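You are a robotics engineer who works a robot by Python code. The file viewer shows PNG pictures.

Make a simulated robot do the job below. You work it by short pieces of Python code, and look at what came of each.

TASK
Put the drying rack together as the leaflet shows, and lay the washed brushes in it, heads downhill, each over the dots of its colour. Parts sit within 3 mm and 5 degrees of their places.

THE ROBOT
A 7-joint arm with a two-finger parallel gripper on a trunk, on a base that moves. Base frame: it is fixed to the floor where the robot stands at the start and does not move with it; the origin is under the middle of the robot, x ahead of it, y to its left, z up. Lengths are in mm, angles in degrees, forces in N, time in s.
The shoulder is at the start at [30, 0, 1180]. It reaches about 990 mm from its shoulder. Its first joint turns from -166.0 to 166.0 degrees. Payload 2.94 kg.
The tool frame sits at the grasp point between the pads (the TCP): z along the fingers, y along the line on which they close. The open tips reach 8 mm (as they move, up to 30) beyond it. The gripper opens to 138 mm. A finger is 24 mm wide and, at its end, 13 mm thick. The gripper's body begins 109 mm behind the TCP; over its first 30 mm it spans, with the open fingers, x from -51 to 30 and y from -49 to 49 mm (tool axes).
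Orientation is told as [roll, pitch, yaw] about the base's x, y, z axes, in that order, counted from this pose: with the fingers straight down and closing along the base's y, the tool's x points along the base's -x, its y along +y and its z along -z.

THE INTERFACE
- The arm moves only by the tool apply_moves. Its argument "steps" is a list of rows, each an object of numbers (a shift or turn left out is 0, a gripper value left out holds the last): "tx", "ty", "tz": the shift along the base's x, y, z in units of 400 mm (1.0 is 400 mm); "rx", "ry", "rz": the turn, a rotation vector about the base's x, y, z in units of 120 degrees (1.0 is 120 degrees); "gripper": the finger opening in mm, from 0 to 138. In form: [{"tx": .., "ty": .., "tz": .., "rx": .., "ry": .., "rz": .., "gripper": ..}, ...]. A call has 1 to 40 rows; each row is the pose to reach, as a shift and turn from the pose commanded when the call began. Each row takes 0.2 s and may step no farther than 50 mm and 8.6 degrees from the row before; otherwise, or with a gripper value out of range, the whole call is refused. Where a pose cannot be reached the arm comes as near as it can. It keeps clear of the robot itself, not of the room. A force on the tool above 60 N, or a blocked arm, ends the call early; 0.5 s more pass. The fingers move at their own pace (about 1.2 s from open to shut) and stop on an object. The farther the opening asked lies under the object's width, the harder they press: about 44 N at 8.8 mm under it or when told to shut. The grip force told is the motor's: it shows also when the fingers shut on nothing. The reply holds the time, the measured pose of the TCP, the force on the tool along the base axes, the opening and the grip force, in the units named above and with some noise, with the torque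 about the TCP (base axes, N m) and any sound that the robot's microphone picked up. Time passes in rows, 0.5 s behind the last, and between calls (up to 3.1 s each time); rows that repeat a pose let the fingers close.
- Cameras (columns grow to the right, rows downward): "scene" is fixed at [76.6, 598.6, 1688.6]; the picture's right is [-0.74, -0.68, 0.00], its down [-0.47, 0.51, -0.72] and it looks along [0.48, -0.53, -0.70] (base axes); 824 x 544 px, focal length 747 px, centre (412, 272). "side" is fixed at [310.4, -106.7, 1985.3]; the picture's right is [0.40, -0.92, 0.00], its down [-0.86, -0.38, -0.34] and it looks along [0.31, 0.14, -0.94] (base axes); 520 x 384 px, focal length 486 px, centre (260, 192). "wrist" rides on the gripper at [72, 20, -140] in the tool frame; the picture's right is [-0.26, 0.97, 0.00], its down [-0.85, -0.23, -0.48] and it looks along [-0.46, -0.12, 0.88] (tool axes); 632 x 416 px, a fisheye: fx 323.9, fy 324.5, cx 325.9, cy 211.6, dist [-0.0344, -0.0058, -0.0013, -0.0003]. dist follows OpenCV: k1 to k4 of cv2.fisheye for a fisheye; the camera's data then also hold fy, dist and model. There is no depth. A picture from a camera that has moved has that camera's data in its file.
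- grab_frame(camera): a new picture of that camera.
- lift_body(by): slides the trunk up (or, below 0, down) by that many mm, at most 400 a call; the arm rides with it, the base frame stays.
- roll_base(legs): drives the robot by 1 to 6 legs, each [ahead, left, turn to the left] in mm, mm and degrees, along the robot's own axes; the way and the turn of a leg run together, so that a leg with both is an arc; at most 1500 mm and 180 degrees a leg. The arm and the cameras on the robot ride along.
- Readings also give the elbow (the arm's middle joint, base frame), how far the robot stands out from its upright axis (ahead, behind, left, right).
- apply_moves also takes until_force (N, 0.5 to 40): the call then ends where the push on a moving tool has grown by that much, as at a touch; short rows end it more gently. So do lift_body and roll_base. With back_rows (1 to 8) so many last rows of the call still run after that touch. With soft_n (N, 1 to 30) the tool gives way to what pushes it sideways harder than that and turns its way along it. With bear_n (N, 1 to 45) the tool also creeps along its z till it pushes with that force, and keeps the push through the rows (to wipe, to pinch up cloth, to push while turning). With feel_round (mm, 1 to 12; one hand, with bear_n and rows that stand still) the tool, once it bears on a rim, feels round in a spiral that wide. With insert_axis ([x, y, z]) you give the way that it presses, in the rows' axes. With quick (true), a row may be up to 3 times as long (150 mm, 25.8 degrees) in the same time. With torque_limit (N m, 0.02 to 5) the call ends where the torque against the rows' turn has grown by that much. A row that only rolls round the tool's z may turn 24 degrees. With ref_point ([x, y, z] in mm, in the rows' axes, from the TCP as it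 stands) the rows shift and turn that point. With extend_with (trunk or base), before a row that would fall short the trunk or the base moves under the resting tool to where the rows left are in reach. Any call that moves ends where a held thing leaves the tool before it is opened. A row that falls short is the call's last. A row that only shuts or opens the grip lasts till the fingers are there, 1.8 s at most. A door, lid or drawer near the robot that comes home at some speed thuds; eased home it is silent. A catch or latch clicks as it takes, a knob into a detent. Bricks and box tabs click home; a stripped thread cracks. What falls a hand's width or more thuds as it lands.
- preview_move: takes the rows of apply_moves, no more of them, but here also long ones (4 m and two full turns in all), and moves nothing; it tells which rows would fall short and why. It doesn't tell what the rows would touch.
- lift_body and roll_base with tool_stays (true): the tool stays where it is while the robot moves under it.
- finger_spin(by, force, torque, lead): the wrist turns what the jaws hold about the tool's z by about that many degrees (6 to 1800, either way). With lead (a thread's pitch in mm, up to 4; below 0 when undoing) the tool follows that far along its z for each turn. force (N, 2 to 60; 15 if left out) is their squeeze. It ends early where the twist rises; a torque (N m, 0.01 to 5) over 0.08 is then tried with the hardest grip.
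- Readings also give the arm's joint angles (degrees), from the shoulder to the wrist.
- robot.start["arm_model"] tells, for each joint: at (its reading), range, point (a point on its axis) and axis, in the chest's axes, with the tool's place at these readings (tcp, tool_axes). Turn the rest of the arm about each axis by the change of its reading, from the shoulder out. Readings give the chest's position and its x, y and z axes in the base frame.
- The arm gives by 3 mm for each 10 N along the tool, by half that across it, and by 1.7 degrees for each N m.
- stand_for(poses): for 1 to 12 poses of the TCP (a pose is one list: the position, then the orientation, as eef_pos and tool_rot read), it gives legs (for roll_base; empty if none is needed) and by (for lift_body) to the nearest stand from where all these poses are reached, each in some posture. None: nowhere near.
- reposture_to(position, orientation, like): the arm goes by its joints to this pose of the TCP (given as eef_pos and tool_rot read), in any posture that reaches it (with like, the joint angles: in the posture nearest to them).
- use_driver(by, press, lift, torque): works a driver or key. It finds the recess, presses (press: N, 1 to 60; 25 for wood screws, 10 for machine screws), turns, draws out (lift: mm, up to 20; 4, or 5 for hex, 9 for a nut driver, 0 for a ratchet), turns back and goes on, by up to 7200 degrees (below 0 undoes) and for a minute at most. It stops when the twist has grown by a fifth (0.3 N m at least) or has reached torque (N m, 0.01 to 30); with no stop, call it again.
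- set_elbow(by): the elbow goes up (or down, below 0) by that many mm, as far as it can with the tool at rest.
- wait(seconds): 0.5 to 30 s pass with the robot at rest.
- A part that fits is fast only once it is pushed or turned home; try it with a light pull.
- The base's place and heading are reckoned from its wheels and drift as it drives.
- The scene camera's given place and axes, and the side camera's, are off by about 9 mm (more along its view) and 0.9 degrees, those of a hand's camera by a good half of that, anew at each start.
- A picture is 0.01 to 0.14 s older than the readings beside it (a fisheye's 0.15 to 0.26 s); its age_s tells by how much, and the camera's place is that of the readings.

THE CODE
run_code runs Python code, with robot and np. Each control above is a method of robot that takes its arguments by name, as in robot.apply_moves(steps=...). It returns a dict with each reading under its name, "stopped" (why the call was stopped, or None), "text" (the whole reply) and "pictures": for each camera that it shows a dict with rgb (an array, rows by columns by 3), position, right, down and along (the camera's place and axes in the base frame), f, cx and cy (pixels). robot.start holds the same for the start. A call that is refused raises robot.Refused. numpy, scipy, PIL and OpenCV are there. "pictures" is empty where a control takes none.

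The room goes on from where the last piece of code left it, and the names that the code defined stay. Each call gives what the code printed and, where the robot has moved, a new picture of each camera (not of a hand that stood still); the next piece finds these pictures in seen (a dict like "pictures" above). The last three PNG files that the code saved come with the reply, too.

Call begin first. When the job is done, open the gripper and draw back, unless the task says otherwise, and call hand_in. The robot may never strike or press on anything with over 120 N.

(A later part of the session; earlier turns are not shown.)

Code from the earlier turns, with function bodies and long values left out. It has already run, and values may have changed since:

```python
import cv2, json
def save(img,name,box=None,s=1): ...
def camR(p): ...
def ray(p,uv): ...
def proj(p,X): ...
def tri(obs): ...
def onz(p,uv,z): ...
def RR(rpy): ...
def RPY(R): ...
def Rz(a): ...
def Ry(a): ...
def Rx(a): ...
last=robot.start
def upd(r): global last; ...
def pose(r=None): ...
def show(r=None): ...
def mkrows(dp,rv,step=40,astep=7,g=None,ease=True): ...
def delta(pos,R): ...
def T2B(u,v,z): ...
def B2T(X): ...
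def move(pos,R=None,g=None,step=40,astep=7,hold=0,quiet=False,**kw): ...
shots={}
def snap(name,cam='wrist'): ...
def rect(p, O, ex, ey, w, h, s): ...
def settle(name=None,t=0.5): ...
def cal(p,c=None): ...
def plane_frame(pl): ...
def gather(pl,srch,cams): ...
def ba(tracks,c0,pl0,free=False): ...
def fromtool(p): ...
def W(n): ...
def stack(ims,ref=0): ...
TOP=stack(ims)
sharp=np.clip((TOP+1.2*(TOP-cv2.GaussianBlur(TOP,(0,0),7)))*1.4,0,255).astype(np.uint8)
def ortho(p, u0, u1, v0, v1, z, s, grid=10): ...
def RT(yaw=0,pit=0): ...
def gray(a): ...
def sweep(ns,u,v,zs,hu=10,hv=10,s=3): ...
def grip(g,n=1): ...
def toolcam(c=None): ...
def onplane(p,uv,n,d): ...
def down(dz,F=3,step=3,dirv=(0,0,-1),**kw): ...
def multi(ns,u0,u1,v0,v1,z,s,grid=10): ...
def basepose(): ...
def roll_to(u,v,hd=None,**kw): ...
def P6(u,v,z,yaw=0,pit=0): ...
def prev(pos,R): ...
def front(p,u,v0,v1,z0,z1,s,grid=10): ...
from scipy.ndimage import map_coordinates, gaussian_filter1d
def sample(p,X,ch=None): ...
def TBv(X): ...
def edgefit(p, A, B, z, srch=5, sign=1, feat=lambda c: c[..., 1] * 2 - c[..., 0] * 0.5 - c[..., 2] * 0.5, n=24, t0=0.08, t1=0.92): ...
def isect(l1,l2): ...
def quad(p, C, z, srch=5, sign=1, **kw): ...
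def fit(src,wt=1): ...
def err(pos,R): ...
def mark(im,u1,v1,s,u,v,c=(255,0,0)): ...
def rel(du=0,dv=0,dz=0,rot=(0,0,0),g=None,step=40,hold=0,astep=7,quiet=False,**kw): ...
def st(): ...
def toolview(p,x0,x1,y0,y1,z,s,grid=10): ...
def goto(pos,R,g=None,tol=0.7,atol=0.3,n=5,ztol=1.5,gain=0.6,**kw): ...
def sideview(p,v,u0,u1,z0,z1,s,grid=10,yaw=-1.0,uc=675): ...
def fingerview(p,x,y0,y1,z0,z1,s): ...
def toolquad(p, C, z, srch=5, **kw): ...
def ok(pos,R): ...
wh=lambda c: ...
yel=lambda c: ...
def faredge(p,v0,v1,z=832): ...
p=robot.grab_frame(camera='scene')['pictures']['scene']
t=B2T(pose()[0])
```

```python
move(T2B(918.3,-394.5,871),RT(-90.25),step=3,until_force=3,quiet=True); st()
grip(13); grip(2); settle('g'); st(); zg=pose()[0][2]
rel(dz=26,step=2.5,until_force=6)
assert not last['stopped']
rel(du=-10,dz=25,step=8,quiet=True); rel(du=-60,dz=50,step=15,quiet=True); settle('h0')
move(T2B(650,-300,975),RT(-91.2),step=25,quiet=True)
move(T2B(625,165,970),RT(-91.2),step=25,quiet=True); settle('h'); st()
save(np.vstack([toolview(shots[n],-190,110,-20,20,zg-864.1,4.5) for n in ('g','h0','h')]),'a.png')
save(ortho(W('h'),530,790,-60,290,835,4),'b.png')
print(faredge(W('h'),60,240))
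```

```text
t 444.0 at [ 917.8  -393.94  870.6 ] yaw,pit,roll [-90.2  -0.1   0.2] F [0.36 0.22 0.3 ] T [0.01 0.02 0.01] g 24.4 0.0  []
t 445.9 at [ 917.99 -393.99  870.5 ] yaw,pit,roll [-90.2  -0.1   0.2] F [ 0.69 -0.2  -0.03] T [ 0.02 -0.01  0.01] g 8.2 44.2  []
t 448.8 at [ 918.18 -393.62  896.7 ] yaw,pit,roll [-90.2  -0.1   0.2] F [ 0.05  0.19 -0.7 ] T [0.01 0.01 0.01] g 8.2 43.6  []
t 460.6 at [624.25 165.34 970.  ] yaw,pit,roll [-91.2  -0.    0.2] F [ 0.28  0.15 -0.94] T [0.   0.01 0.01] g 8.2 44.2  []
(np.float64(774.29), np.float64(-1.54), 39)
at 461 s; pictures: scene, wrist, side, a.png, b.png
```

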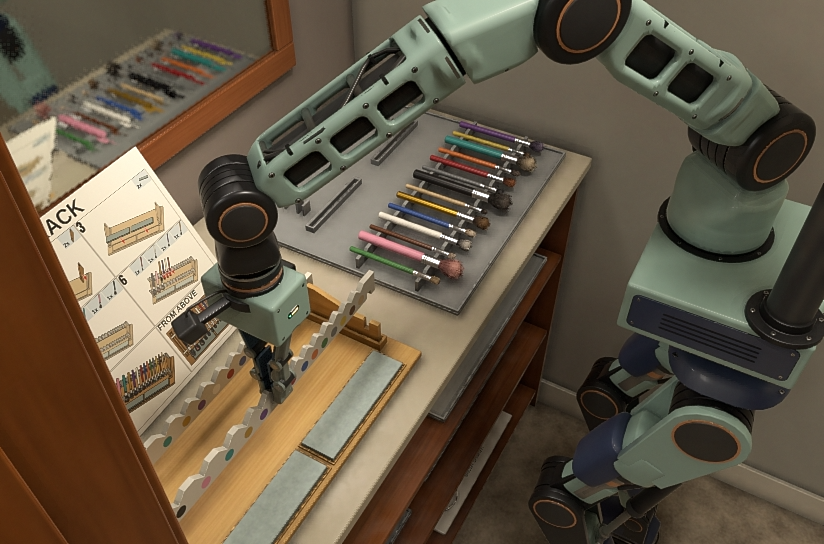

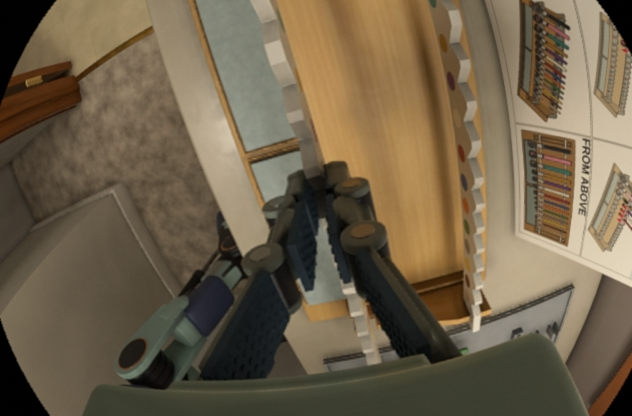

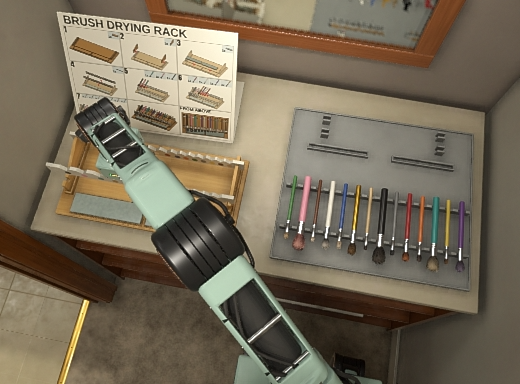

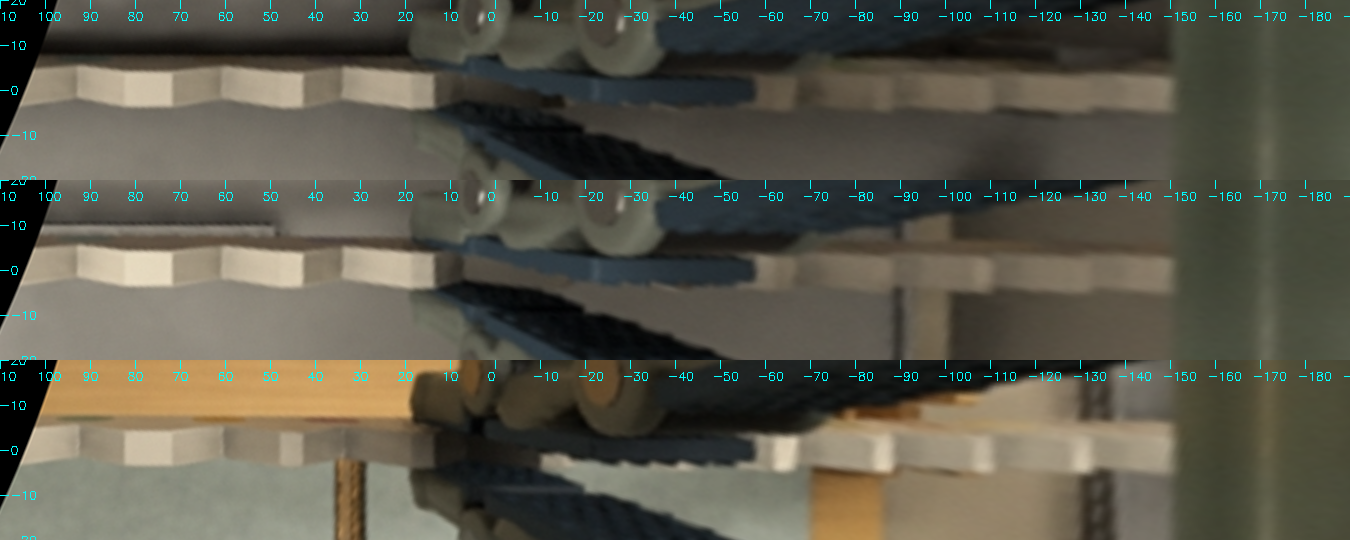

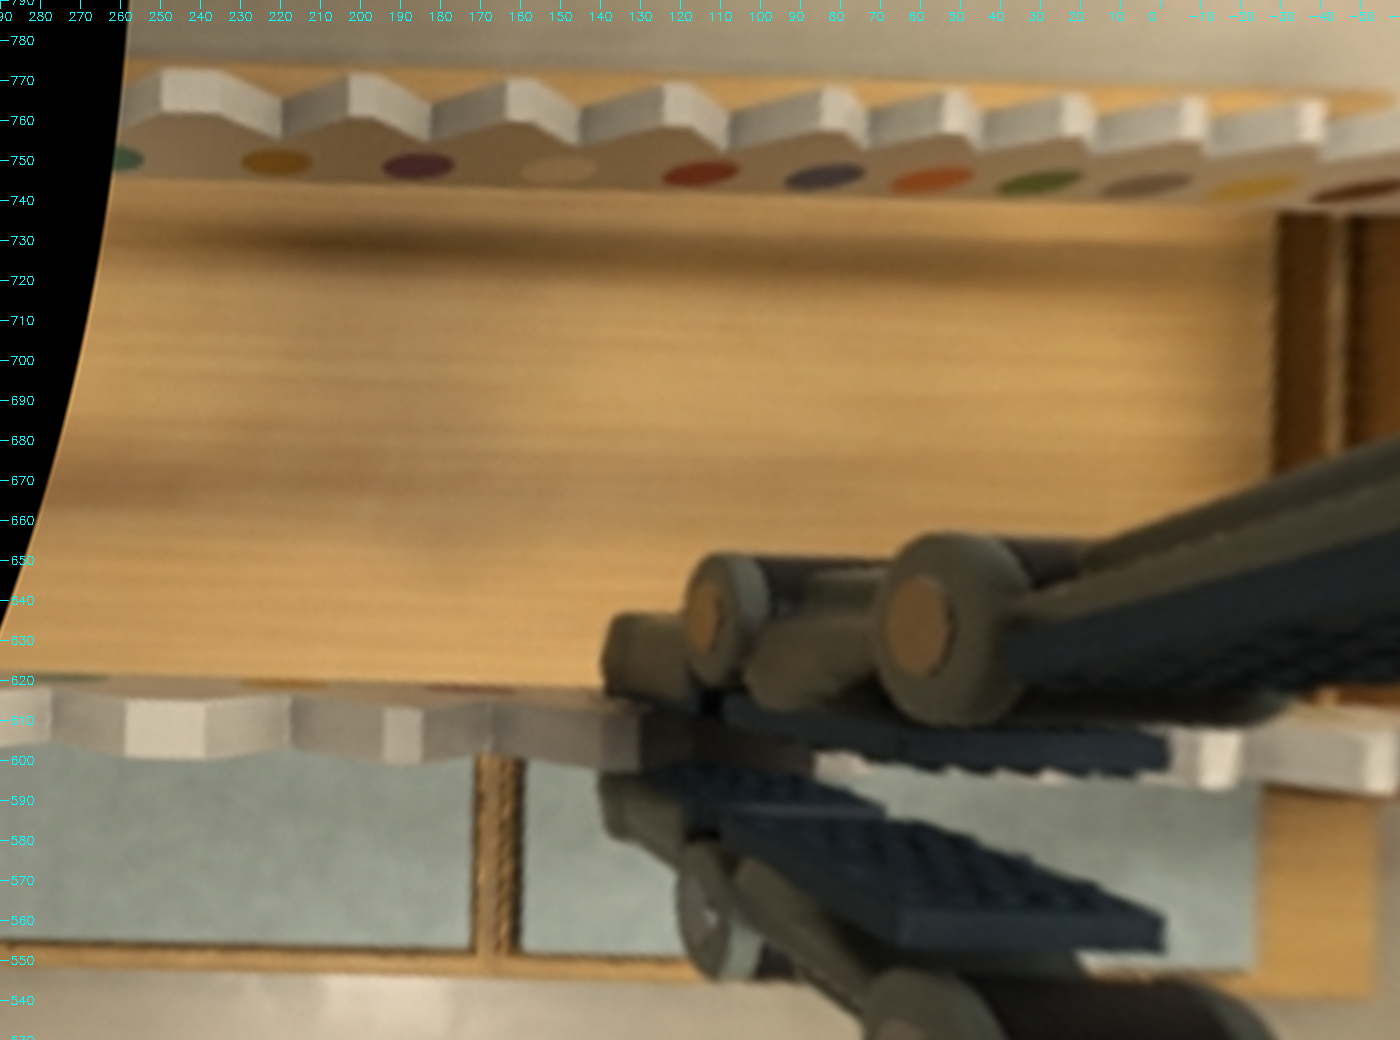

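```python
goto(T2B(624.3,165.7,927),RT(-91.2),step=8,tol=0.6,atol=0.2,n=7); settle('h'); st()
def nearedge(p,v0,v1,z=832):
    A,B,n=edgefit(p,(546+(v0-165)*.024,v0),(546+(v1-165)*.024,v1),z,4,-1,yel,40,0,1)
    sl=(B[0]-A[0])/(B[1]-A[1]); return round(A[0]+sl*(165-A[1]),2),round(-np.degrees(np.arctan(sl)),2),int(n)
print('near',nearedge(W('h'),150,270),'K1',nearedge(W('K1'),130,260),'K2',nearedge(W('K2'),200,350))
p=robot.grab_frame(camera='scene')['pictures']['scene']; save(p['rgb'],'b.png',(310,270,430,370),9)
save(np.hstack([ortho(W('h'),590,670,-70,10,880,6),ortho(W('h'),700,780,-70,10,900,6)]),'a.png')
```

```text
n 1 t 463.2 at [624.12 165.68 927.  ] yaw,pit,roll [-91.2  -0.1   0.1] F [-0.08  0.1  -1.02] T [-0.03  0.01 -0.03] g 8.2 44.0  []
t 463.7 at [624.22 165.66 927.1 ] yaw,pit,roll [-91.2  -0.1   0.1] F [-0.08 -0.13 -0.96] T [-0.03 -0.02 -0.03] g 8.2 43.9  []
near (np.float64(544.86), np.float64(-1.41), 40) K1 (np.float64(543.91), np.float64(-1.49), 39) K2 (np.float64(544.42), np.float64(-1.4), 40)
at 464 s; pictures: scene, wrist, side, b.png, a.png
```

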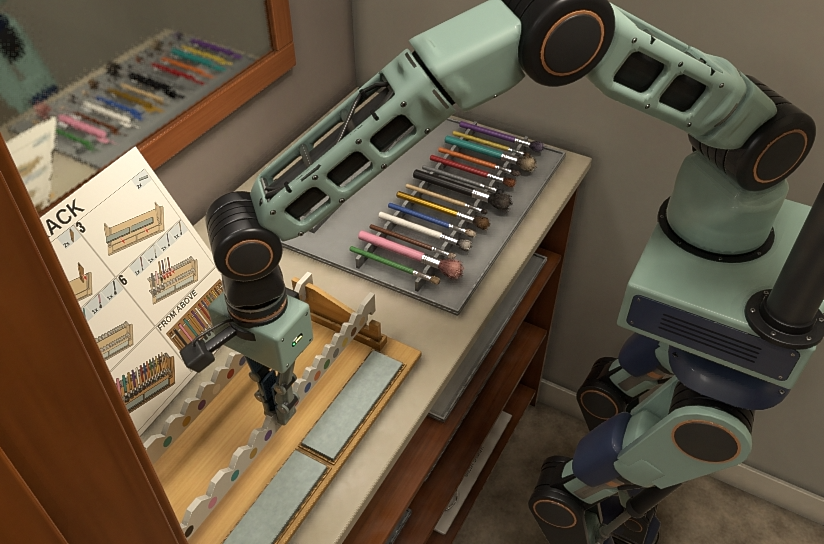

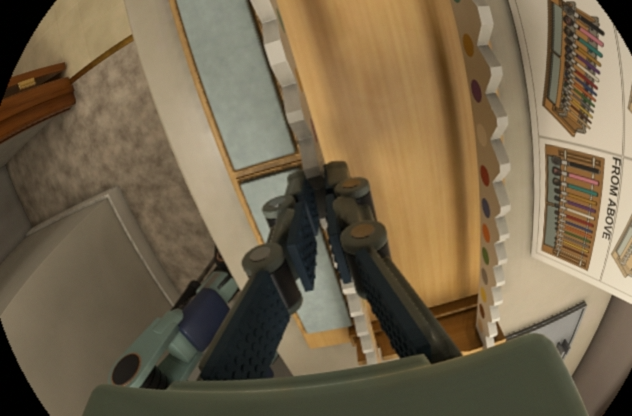

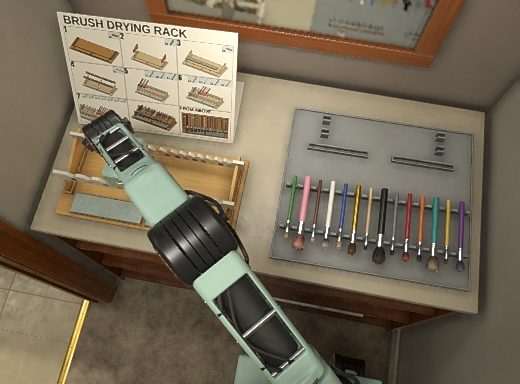

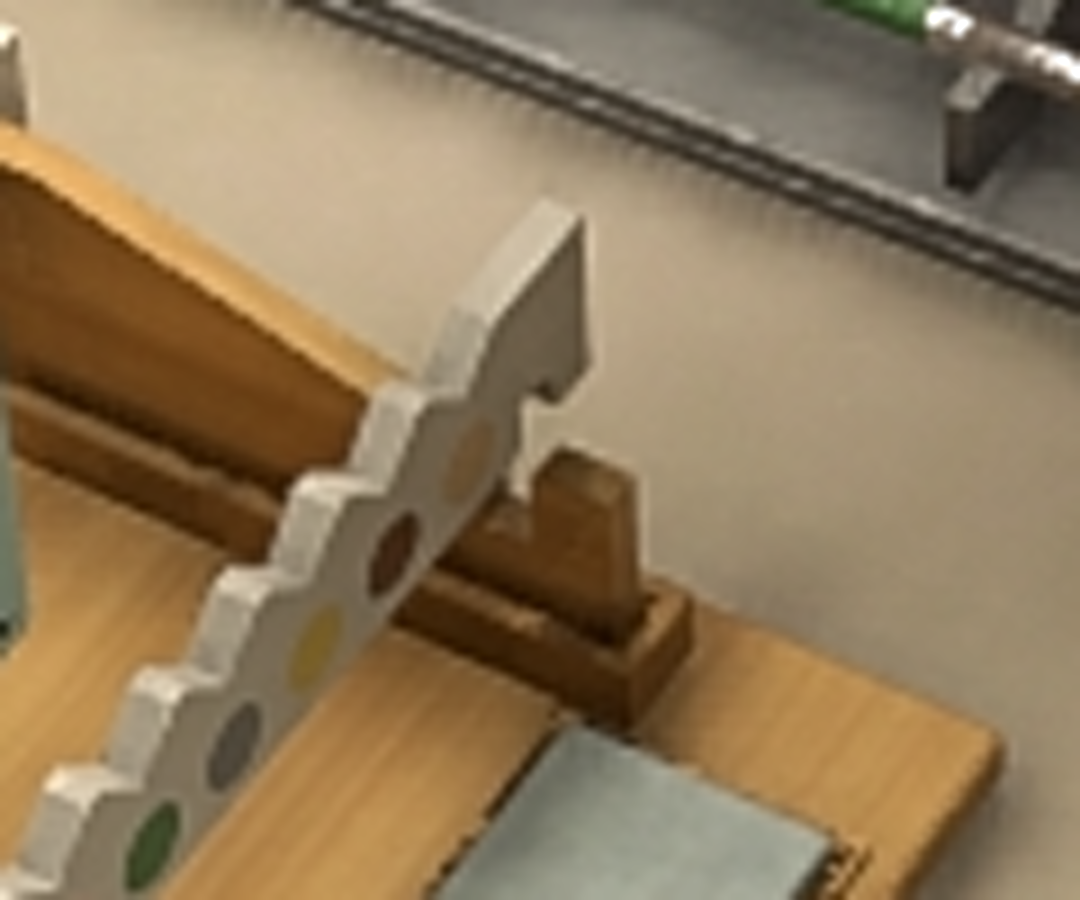

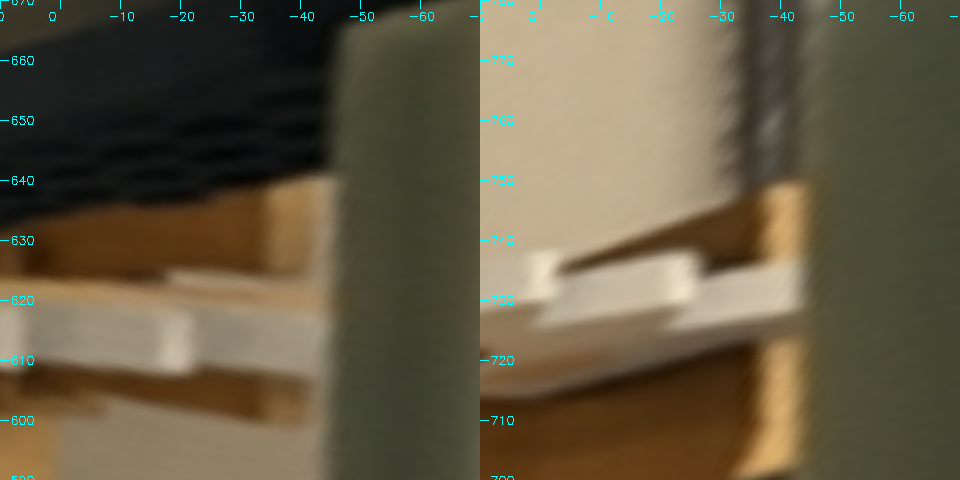

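```python
rel(du=0.3,dz=-8,step=1.3,until_force=2.5)
for k in range(4):
    if last['stopped']: break
    rel(dz=-8,step=1.2,until_force=2.5)
settle('h'); st()
p=robot.grab_frame(camera='scene')['pictures']['scene']; save(p['rgb'],'b.png',(310,270,430,370),9)
```

```text
t 465.7 at [624.26 166.26 919.7 ] yaw,pit,roll [-91.2  -0.1   0.1] F [ 0.17 -0.14 -1.9 ] T [0.01 0.02 0.04] g 8.2 43.8  []
t 467.7 at [624.76 167.48 911.3 ] yaw,pit,roll [-91.2  -0.1   0.1] F [ 0.02  0.92 -1.1 ] T [-0.01  0.01  0.02] g 8.2 43.8  []
t 469.8 at [625.27 167.87 902.2 ] yaw,pit,roll [-91.2  -0.1   0.1] F [ 0.13 -0.75 -1.  ] T [ 0.01 -0.   -0.02] g 8.2 44.3  []
t 471.8 at [624.45 166.63 896.3 ] yaw,pit,roll [-91.2  -0.1   0.1] F [ 0.19 -0.05 -0.7 ] T [ 0.01 -0.02  0.03] g 8.2 43.5  []
t 473.3 at [624.79 166.75 893.7 ] yaw,pit,roll [-91.2  -0.1   0.2] F [-0.12 -0.07  0.3 ] T [ 0.07 -0.02 -0.03] g 8.2 43.3 stopped in row 5: the force on the tool changed by as much as was asked; the commanded pose now lies on the row's line, as far along as the tool got []
t 473.8 at [624.79 166.75 893.7 ] yaw,pit,roll [-91.2  -0.1   0.2] F [ 0.1   0.01 -0.07] T [-0.   -0.02  0.02] g 8.2 44.2  []
at 474 s; pictures: scene, wrist, side, b.png
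```

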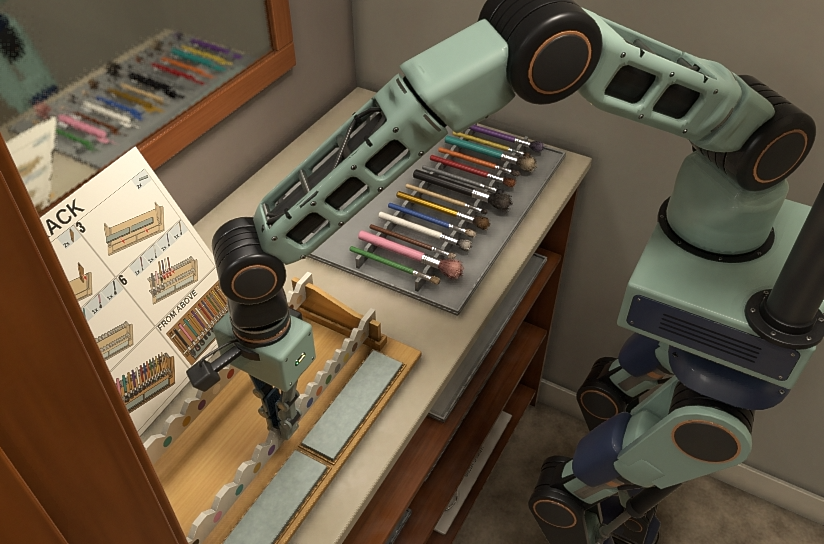

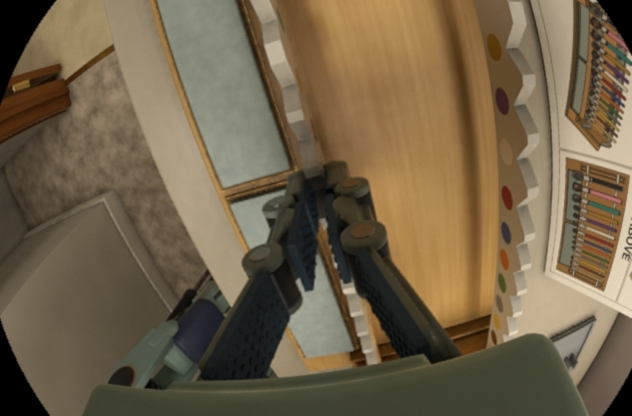

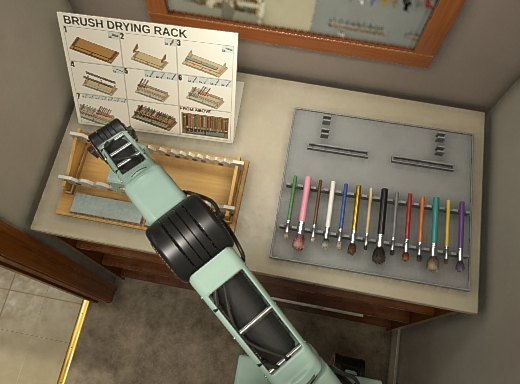

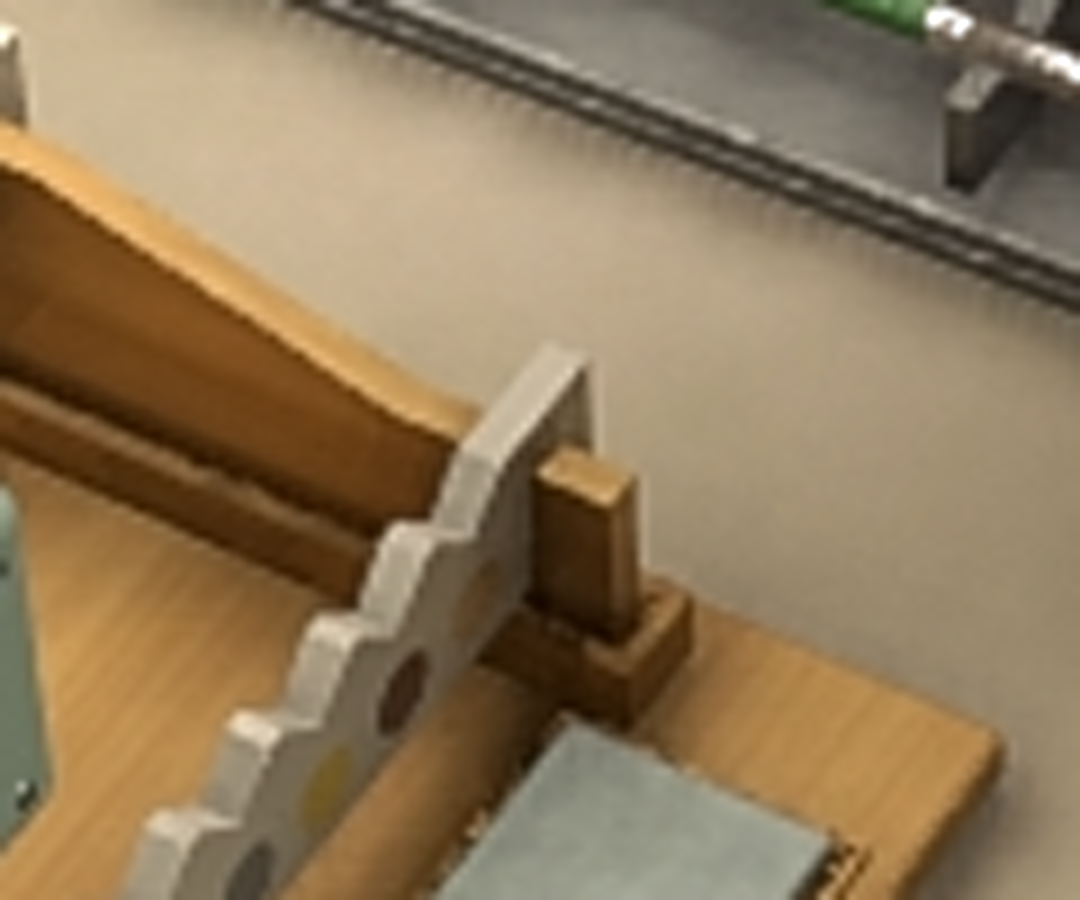

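```python
rel(dz=-6,step=0.8,until_force=7)
grip(24); rel(dz=60,step=12)
move(T2B(630,0,985),RT(0),g=110,quiet=True)
roll_to(190,-115)
for n,(p,yw,pit) in {'N0':((690,265,965),0,0),'N1':((690,140,965),0,0),'N2':((690,20,965),0,0),'N3':((700,-240,940),0,0),'N4':((700,-380,940),0,0),'N5':((700,-520,940),0,0)}.items():
    if not ok(T2B(*p),RT(yw,pit)): continue
    if n=='N3': move(T2B(700,-130,975),RT(0),quiet=True)
    move(T2B(*p),RT(yw,pit),step=35,astep=8,quiet=True); settle(n); print(n,B2T(last['elbow']),last['joint angles'])
save(np.vstack([ortho(W('N3'),560,760,-370,-150,850,3.1,20),ortho(W('N5'),560,760,-620,-400,850,3.1,20)]),'a.png')
save(ortho(W('N4'),560,760,-500,-260,850,5.5,10),'b.png')
save(ortho(W('N1'),590,760,-70,400,888,3,20),'c.png')
```

```text
t 475.9 at [624.69 166.78 893.7 ] yaw,pit,roll [-91.2  -0.1   0.2] F [0.97 0.18 0.1 ] T [0.07 0.03 0.  ] g 8.2 43.7 stopped in row 8: the force on the tool changed by as much as was asked; the commanded pose now lies on the row's line, as far along as the tool got []
t 478.1 at [625.74 166.83 953.1 ] yaw,pit,roll [-91.2  -0.1   0.2] F [-0.09 -0.8   0.2 ] T [-0.02 -0.01  0.01] g 23.9 0.0  []
[209.7, -66.2, 13.1] [ 188.45 -113.32    0.  ] None [486.0, 283.0, 375.0, 283.0]
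N0 [ 465.41   40.06 1384.5 ] [-30.4, 48.8, 14.9, 73.2, -12.9, 59.6, 46.5]
N1 [ 450.38  -28.12 1430.6 ] [-18.5, 38.6, 14.5, 92.2, -11.5, 50.7, 36.9]
N2 [ 436.65  -84.88 1456.5 ] [-6.0, 32.7, 13.4, 102.9, -10.6, 45.5, 24.4]
N3 [ 438.73 -203.03 1442.3 ] [22.7, 35.9, 11.7, 101.7, -10.4, 43.6, -6.1]
N4 [ 438.61 -268.2  1419.2 ] [35.7, 42.3, 10.7, 89.8, -9.7, 48.3, -21.9]
N5 [ 442.58 -332.2  1353.6 ] [44.7, 54.2, 9.7, 66.2, -9.2, 60.7, -34.5]
at 498 s; pictures: scene, wrist, side, a.png, b.png, c.png
```

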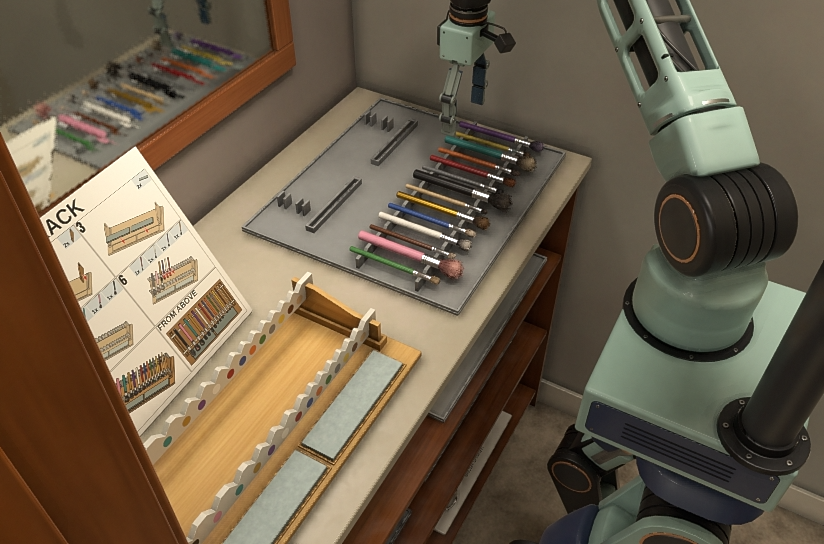

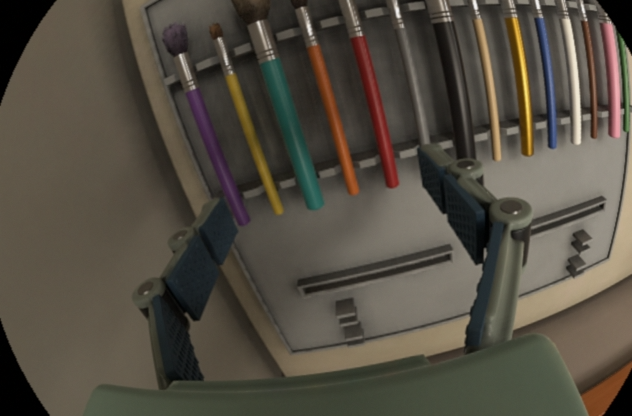

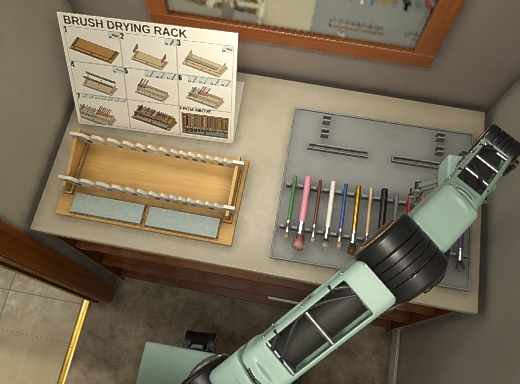

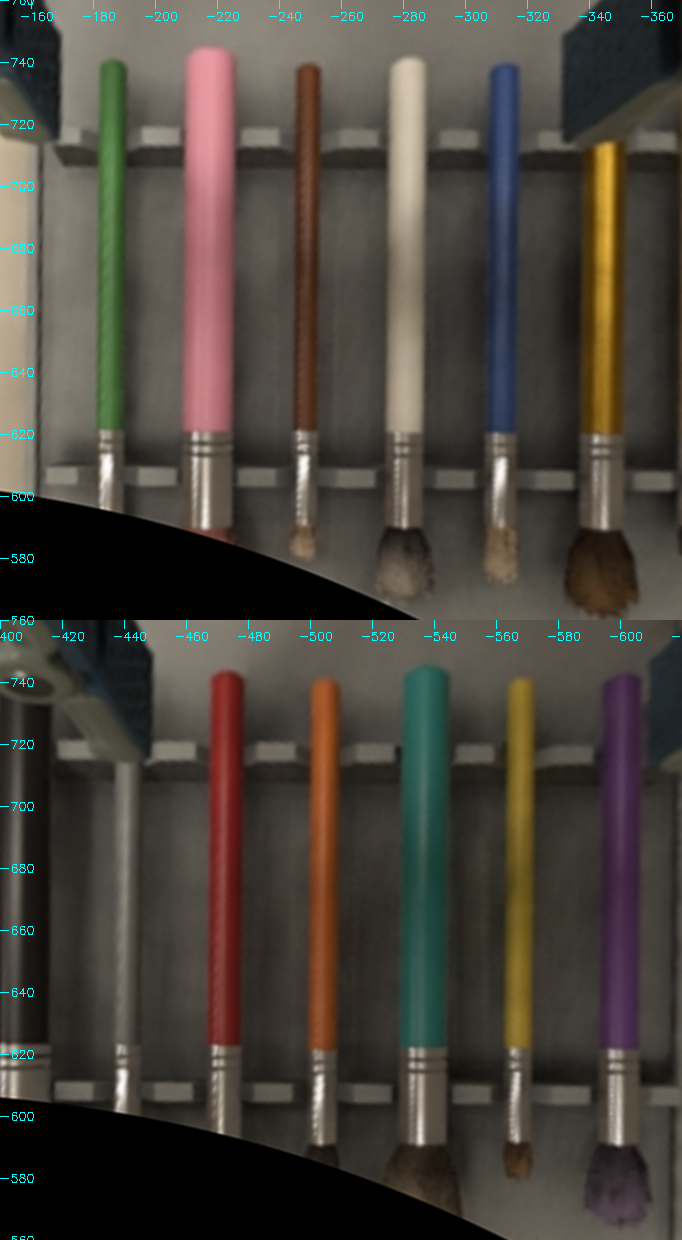

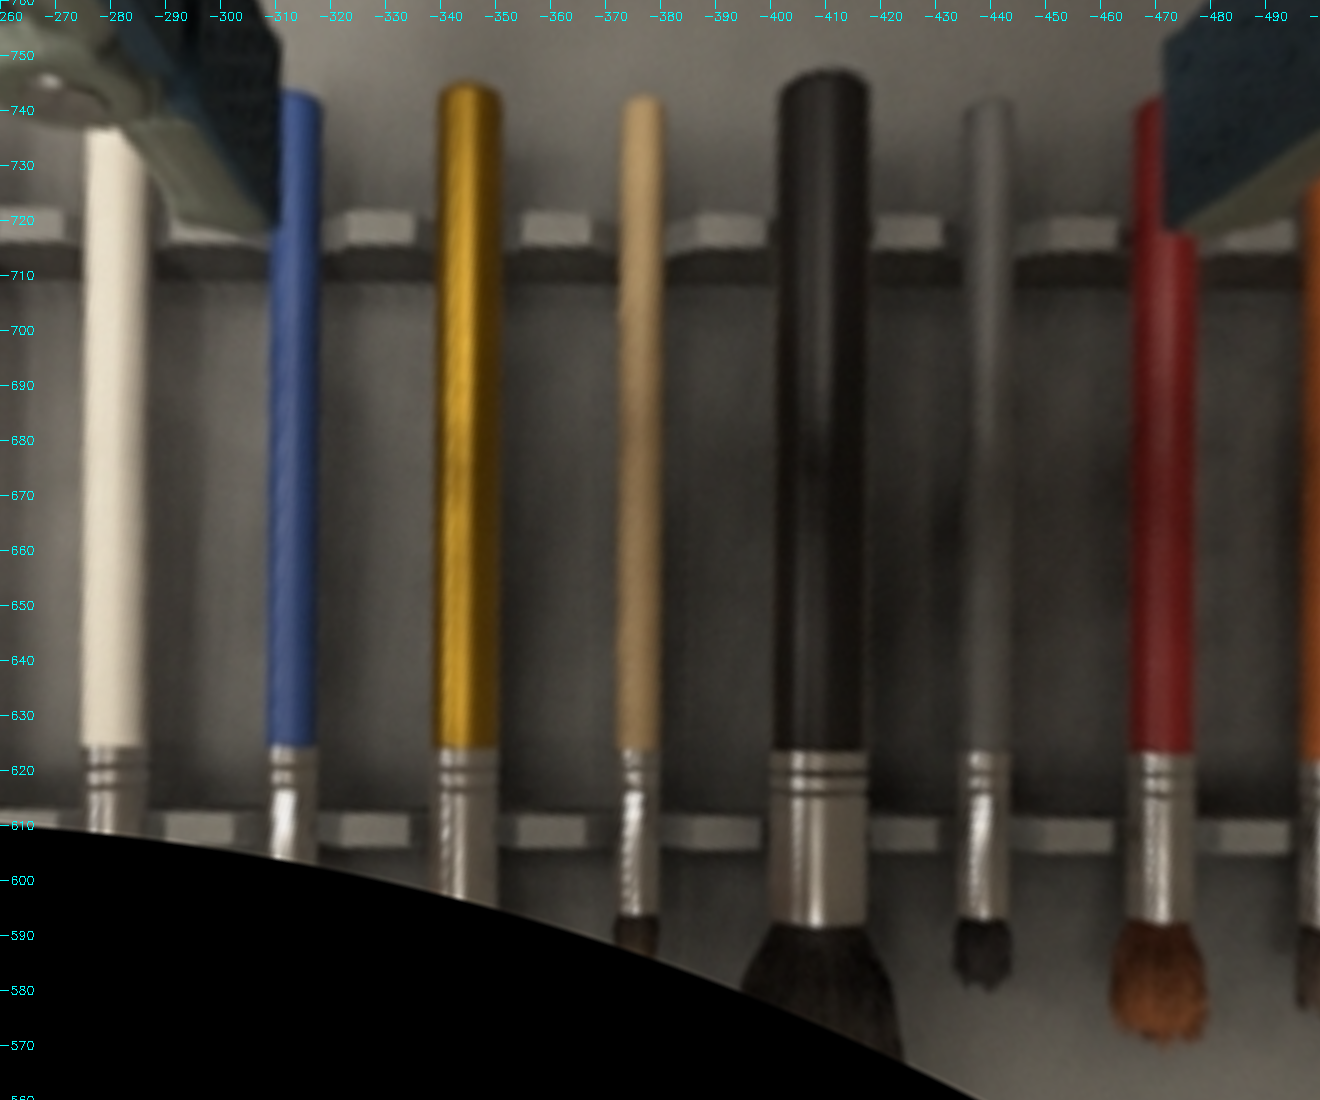

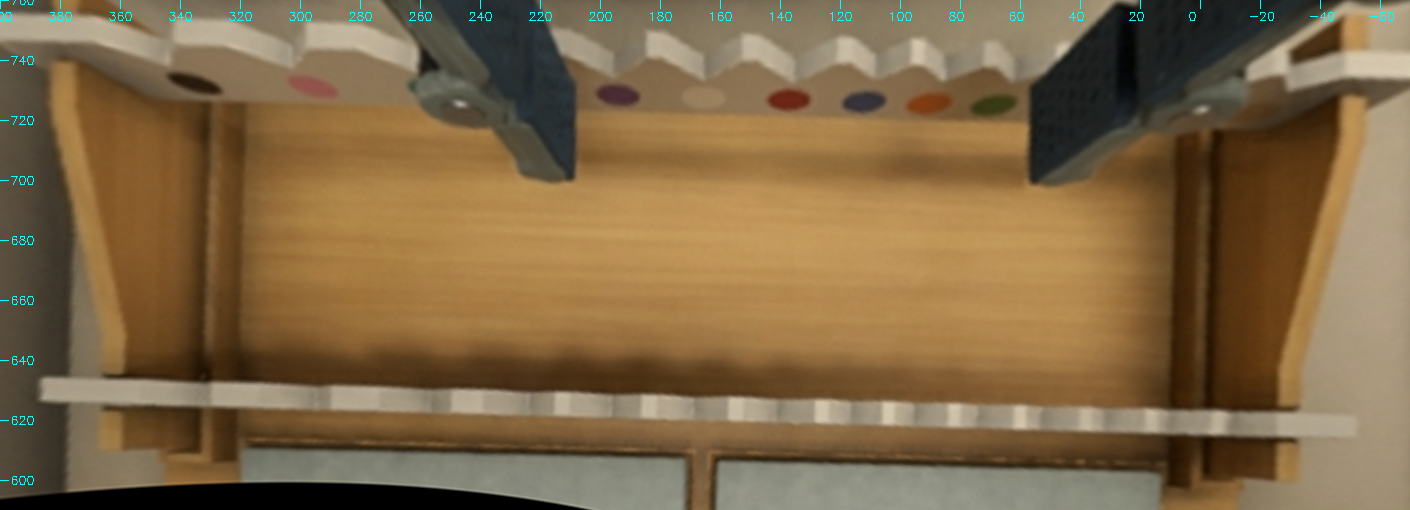

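```python
import matplotlib
print(matplotlib.__version__)
```

```text
Traceback (most recent call last):
  File "code63", line 1, in <module>
    import matplotlib
ModuleNotFoundError: No module named 'matplotlib'
at 498 s; pictures: none, as the robot has not moved
```

```python
def cross(prof,a,b,lo=None,hi=None):
    s=prof[a:b]; lo=s[0];hi=s[-1]; m=(lo+hi)/2
    k=np.where(np.diff(np.sign(s-m))!=0)[0]; k=k[0]
    return a+k+(m-s[k])/(s[k+1]-s[k])+.5
G=TOP.mean(-1)
def cen(prof,a,b,sign=1):
    s=prof[a:b]*sign; s=np.clip(s-(s.max()+max(s[0],s[-1]))/2,0,None); return a+.5+(s*np.arange(len(s))).sum()/s.sum()
for x0,x1 in [(80,150),(235,265),(340,372),(1190,1250)]:
    pr=TOP[:,x0:x1,2].mean(1); print('comb',x0,cen(pr,150,192),cen(pr,446,488))
for x0,x1 in [(230,270),(690,710),(1120,1140)]:
    pr=G[:,x0:x1].mean(1); print('board',x0,cen(pr,50,82,-1),cen(pr,672,696,-1))
for n,x in [('pink',302),('teal',411),('gold',504),('purple',582),('white',660),('red',737),('blue',806),('orange',865),('green',925),('yellow',1043),('brown',1102)]:
    pr=TOP[:,x-5:x+6].mean(1); g=pr.mean(1)
    d=gaussian_filter1d(pr,2,axis=0,order=1); m=np.linalg.norm(d,axis=1)
    print(n,'top outline',round(cen(g,88,118,-1),1),'boundary',405+m[405:445].argmax()+.5,'ferrule end',490+m[490:525].argmax()+.5)
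save(sharp,'a.png',(250,390,950,560),2)
```

```text
comb 80 170.98716199015303 467.20135720677536
comb 235 171.0384243968359 467.1715677800007
comb 340 171.05409139167853 467.2512045245352
comb 1190 171.46169208339995 467.1869727190521
board 230 70.43073062566438 676.5092867741512
board 690 70.39992903654618 676.2932612984825
board 1120 71.15388992753905 675.7395144267585
pink top outline 104.4 boundary 444.5 ferrule end 503.5
teal top outline 106.4 boundary 444.5 ferrule end 502.5
gold top outline 105.5 boundary 440.5 ferrule end 503.5
purple top outline 107.3 boundary 439.5 ferrule end 503.5
white top outline 103.2 boundary 418.5 ferrule end 501.5
red top outline 108.0 boundary 424.5 ferrule end 501.5
blue top outline 108.7 boundary 426.5 ferrule end 501.5
orange top outline 106.6 boundary 427.5 ferrule end 502.5
green top outline 108.3 boundary 426.5 ferrule end 502.5
yellow top outline 105.7 boundary 428.5 ferrule end 501.5
brown top outline 116.4 boundary 425.5 ferrule end 500.5
at 498 s; pictures: a.png
```

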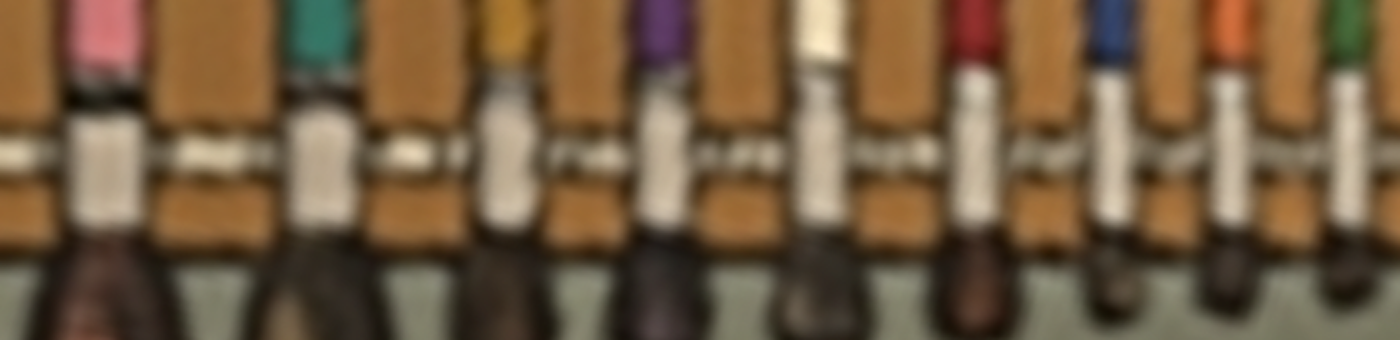

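```python
order=['black','pink','teal','gold','purple','white','red','blue','orange','green','grey','yellow','brown','beige']
slot=dict(zip(order,[174,134,94,59.5,31,2.5,-26.2,-51.5,-73.5,-95.4,-117.3,-139.2,-161.1,-183]))
RK=np.array([625.0,166.5,886.0,-1.4])   # low comb centre u,v, top z, yaw
def r2t(X,rk=None):
    rk=RK if rk is None else rk
    return np.asarray(X,float)@Rz(rk[3]).T+rk[:3]
def t2r(X,rk=None):
    rk=RK if rk is None else rk
    return (np.asarray(X,float)-rk[:3])@Rz(rk[3])
def rview(p,O,ex,ey,w,h,s,rk=None):
    o=TBv(r2t(O,rk)); return rect(p,o,TBv(r2t(np.add(O,ex),rk))-o,TBv(r2t(np.add(O,ey),rk))-o,w,h,s).copy()
def dotfind(p,name,hi,rk=None,sr=5):
    s=4; h=10+sr; a=106 if hi else -4; z=(20.2 if hi else 0)-23; b=slot[name]
    im=rview(p,(a,b+h,z+h),(0,-1,0),(0,0,-1),2*h,2*h,s,rk).astype(np.float32)
    if (im.sum(-1)==0).mean()>0.01: return None
    L=np.log(im+8); F=np.stack([L.mean(-1)*0.7,L[...,0]-L[...,1],L[...,2]-L[...,1]],-1)
    yy,xx=(np.mgrid[:20*s,:20*s]+.5)/s-10; rr=np.hypot(xx,yy)
    inn=(rr<6.8).astype(np.float32); ring=((rr>7.2)&(rr<9.8)).astype(np.float32); inn/=inn.sum(); ring/=ring.sum()
    mt=lambda A,T:cv2.matchTemplate(np.ascontiguousarray(A),T,cv2.TM_CCORR)
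    num=0;var=0
    for c in range(3):
        mi,mr=mt(F[...,c],inn),mt(F[...,c],ring); num=num+(mi-mr)**2; var=var+mt(F[...,c]**2,inn)-mi**2+mt(F[...,c]**2,ring)-mr**2
    C=num/(var+0.002); j,i=np.unravel_index(C.argmax(),C.shape)
    if not(0<i<C.shape[1]-1 and 0<j<C.shape[0]-1): return None
    dx=.5*(C[j,i-1]-C[j,i+1])/(C[j,i-1]-2*C[j,i]+C[j,i+1]); dy=.5*(C[j-1,i]-C[j+1,i])/(C[j-1,i]-2*C[j,i]+C[j+1,i])
    return sr-(i+dx)/s,sr-(j+dy)/s,C[j,i]
for n in ['N0','N1','N2']:
    print(n,[(k,*np.round(d,1).tolist()) for k in order for d in [dotfind(W(n),k,1)] if d is not None and d[2]>3])
move(T2B(660,-250,985),RT(0),quiet=True,g=110)
for n,(p,yw,pit) in {'N6':((665,20,965),0,-10),'N7':((665,160,965),0,-10),'N8':((665,290,965),0,-10)}.items():
    if not ok(T2B(*p),RT(yw,pit)): continue
    if n=='N6': move(T2B(660,-100,985),RT(0,-10),quiet=True)
    move(T2B(*p),RT(yw,pit),step=35,astep=8,quiet=True); settle(n)
    for hi in(0,1): print(n,hi,[(k,*np.round(d,1).tolist()) for k in order for d in [dotfind(W(n),k,hi)] if d is not None and d[2]>3])
save(np.vstack([rview(W(n),(a,230,z),(0,-1,0),(0,0,-1),460,55,3) for n in ['N6','N7','N8'] for a,z in[(106,30.2),(-4,10)]]),'a.png')
```

```text
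N0 [('pink', 0.6, -0.7, 8.7), ('teal', 0.2, -1.0, 10.3), ('gold', -0.7, -1.2, 9.4), ('purple', -1.2, -1.4, 9.1), ('orange', -4.0, -2.2, 7.1), ('green', -4.5, -2.3, 7.8)]
N1 [('black', 2.1, -1.6, 8.3), ('pink', 1.7, -1.7, 7.5), ('purple', 0.1, -2.4, 9.8), ('red', -1.6, -2.8, 12.9), ('blue', -2.2, -2.9, 10.2), ('orange', -2.9, -3.1, 9.2), ('green', -3.0, -3.2, 10.5)]
N2 [('pink', -4.0, 4.3, 4.8), ('teal', -3.2, 4.2, 6.5), ('gold', -2.4, 4.0, 7.2), ('purple', -2.5, 3.9, 8.0), ('green', -1.6, 3.4, 11.8), ('grey', -1.7, 3.3, 9.1), ('yellow', -1.4, 3.1, 8.8), ('brown', -1.4, 3.0, 11.1)]
N6 0 [('red', -0.1, 1.7, 5.1), ('blue', -0.2, 1.5, 4.4), ('orange', 0.0, 0.5, 4.3), ('green', -0.2, 0.2, 5.4), ('yellow', -0.5, -0.8, 3.6), ('brown', -1.1, -0.9, 5.4)]
N6 1 [('black', 0.4, 2.0, 6.3), ('pink', 0.4, 1.8, 6.6), ('teal', 0.4, 1.5, 8.0), ('gold', 0.5, 1.3, 9.5), ('purple', -0.1, 1.2, 11.0), ('green', -1.4, 0.4, 16.7), ('grey', -1.4, 0.3, 9.4), ('yellow', -1.6, 0.2, 12.1), ('brown', -1.8, 0.0, 16.6), ('beige', -2.2, -0.2, 3.5)]
N7 0 [('teal', 3.5, -3.8, 4.1)]
N7 1 [('black', 2.3, 0.1, 13.3), ('pink', 1.8, -0.1, 8.9), ('gold', 0.8, -0.6, 14.0), ('purple', -0.1, -0.8, 12.8), ('red', -1.6, -1.2, 16.5), ('blue', -2.2, -1.3, 11.9), ('orange', -2.5, -1.4, 13.1)]
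N8 0 []
N8 1 [('black', 1.3, -1.4, 14.9), ('pink', 0.6, -1.6, 9.5), ('teal', -0.0, -1.8, 12.4), ('gold', -0.6, -2.1, 13.2), ('blue', -4.0, -2.8, 8.0), ('orange', -4.4, -3.1, 8.9)]
at 509 s; pictures: scene, wrist, side, a.png
```

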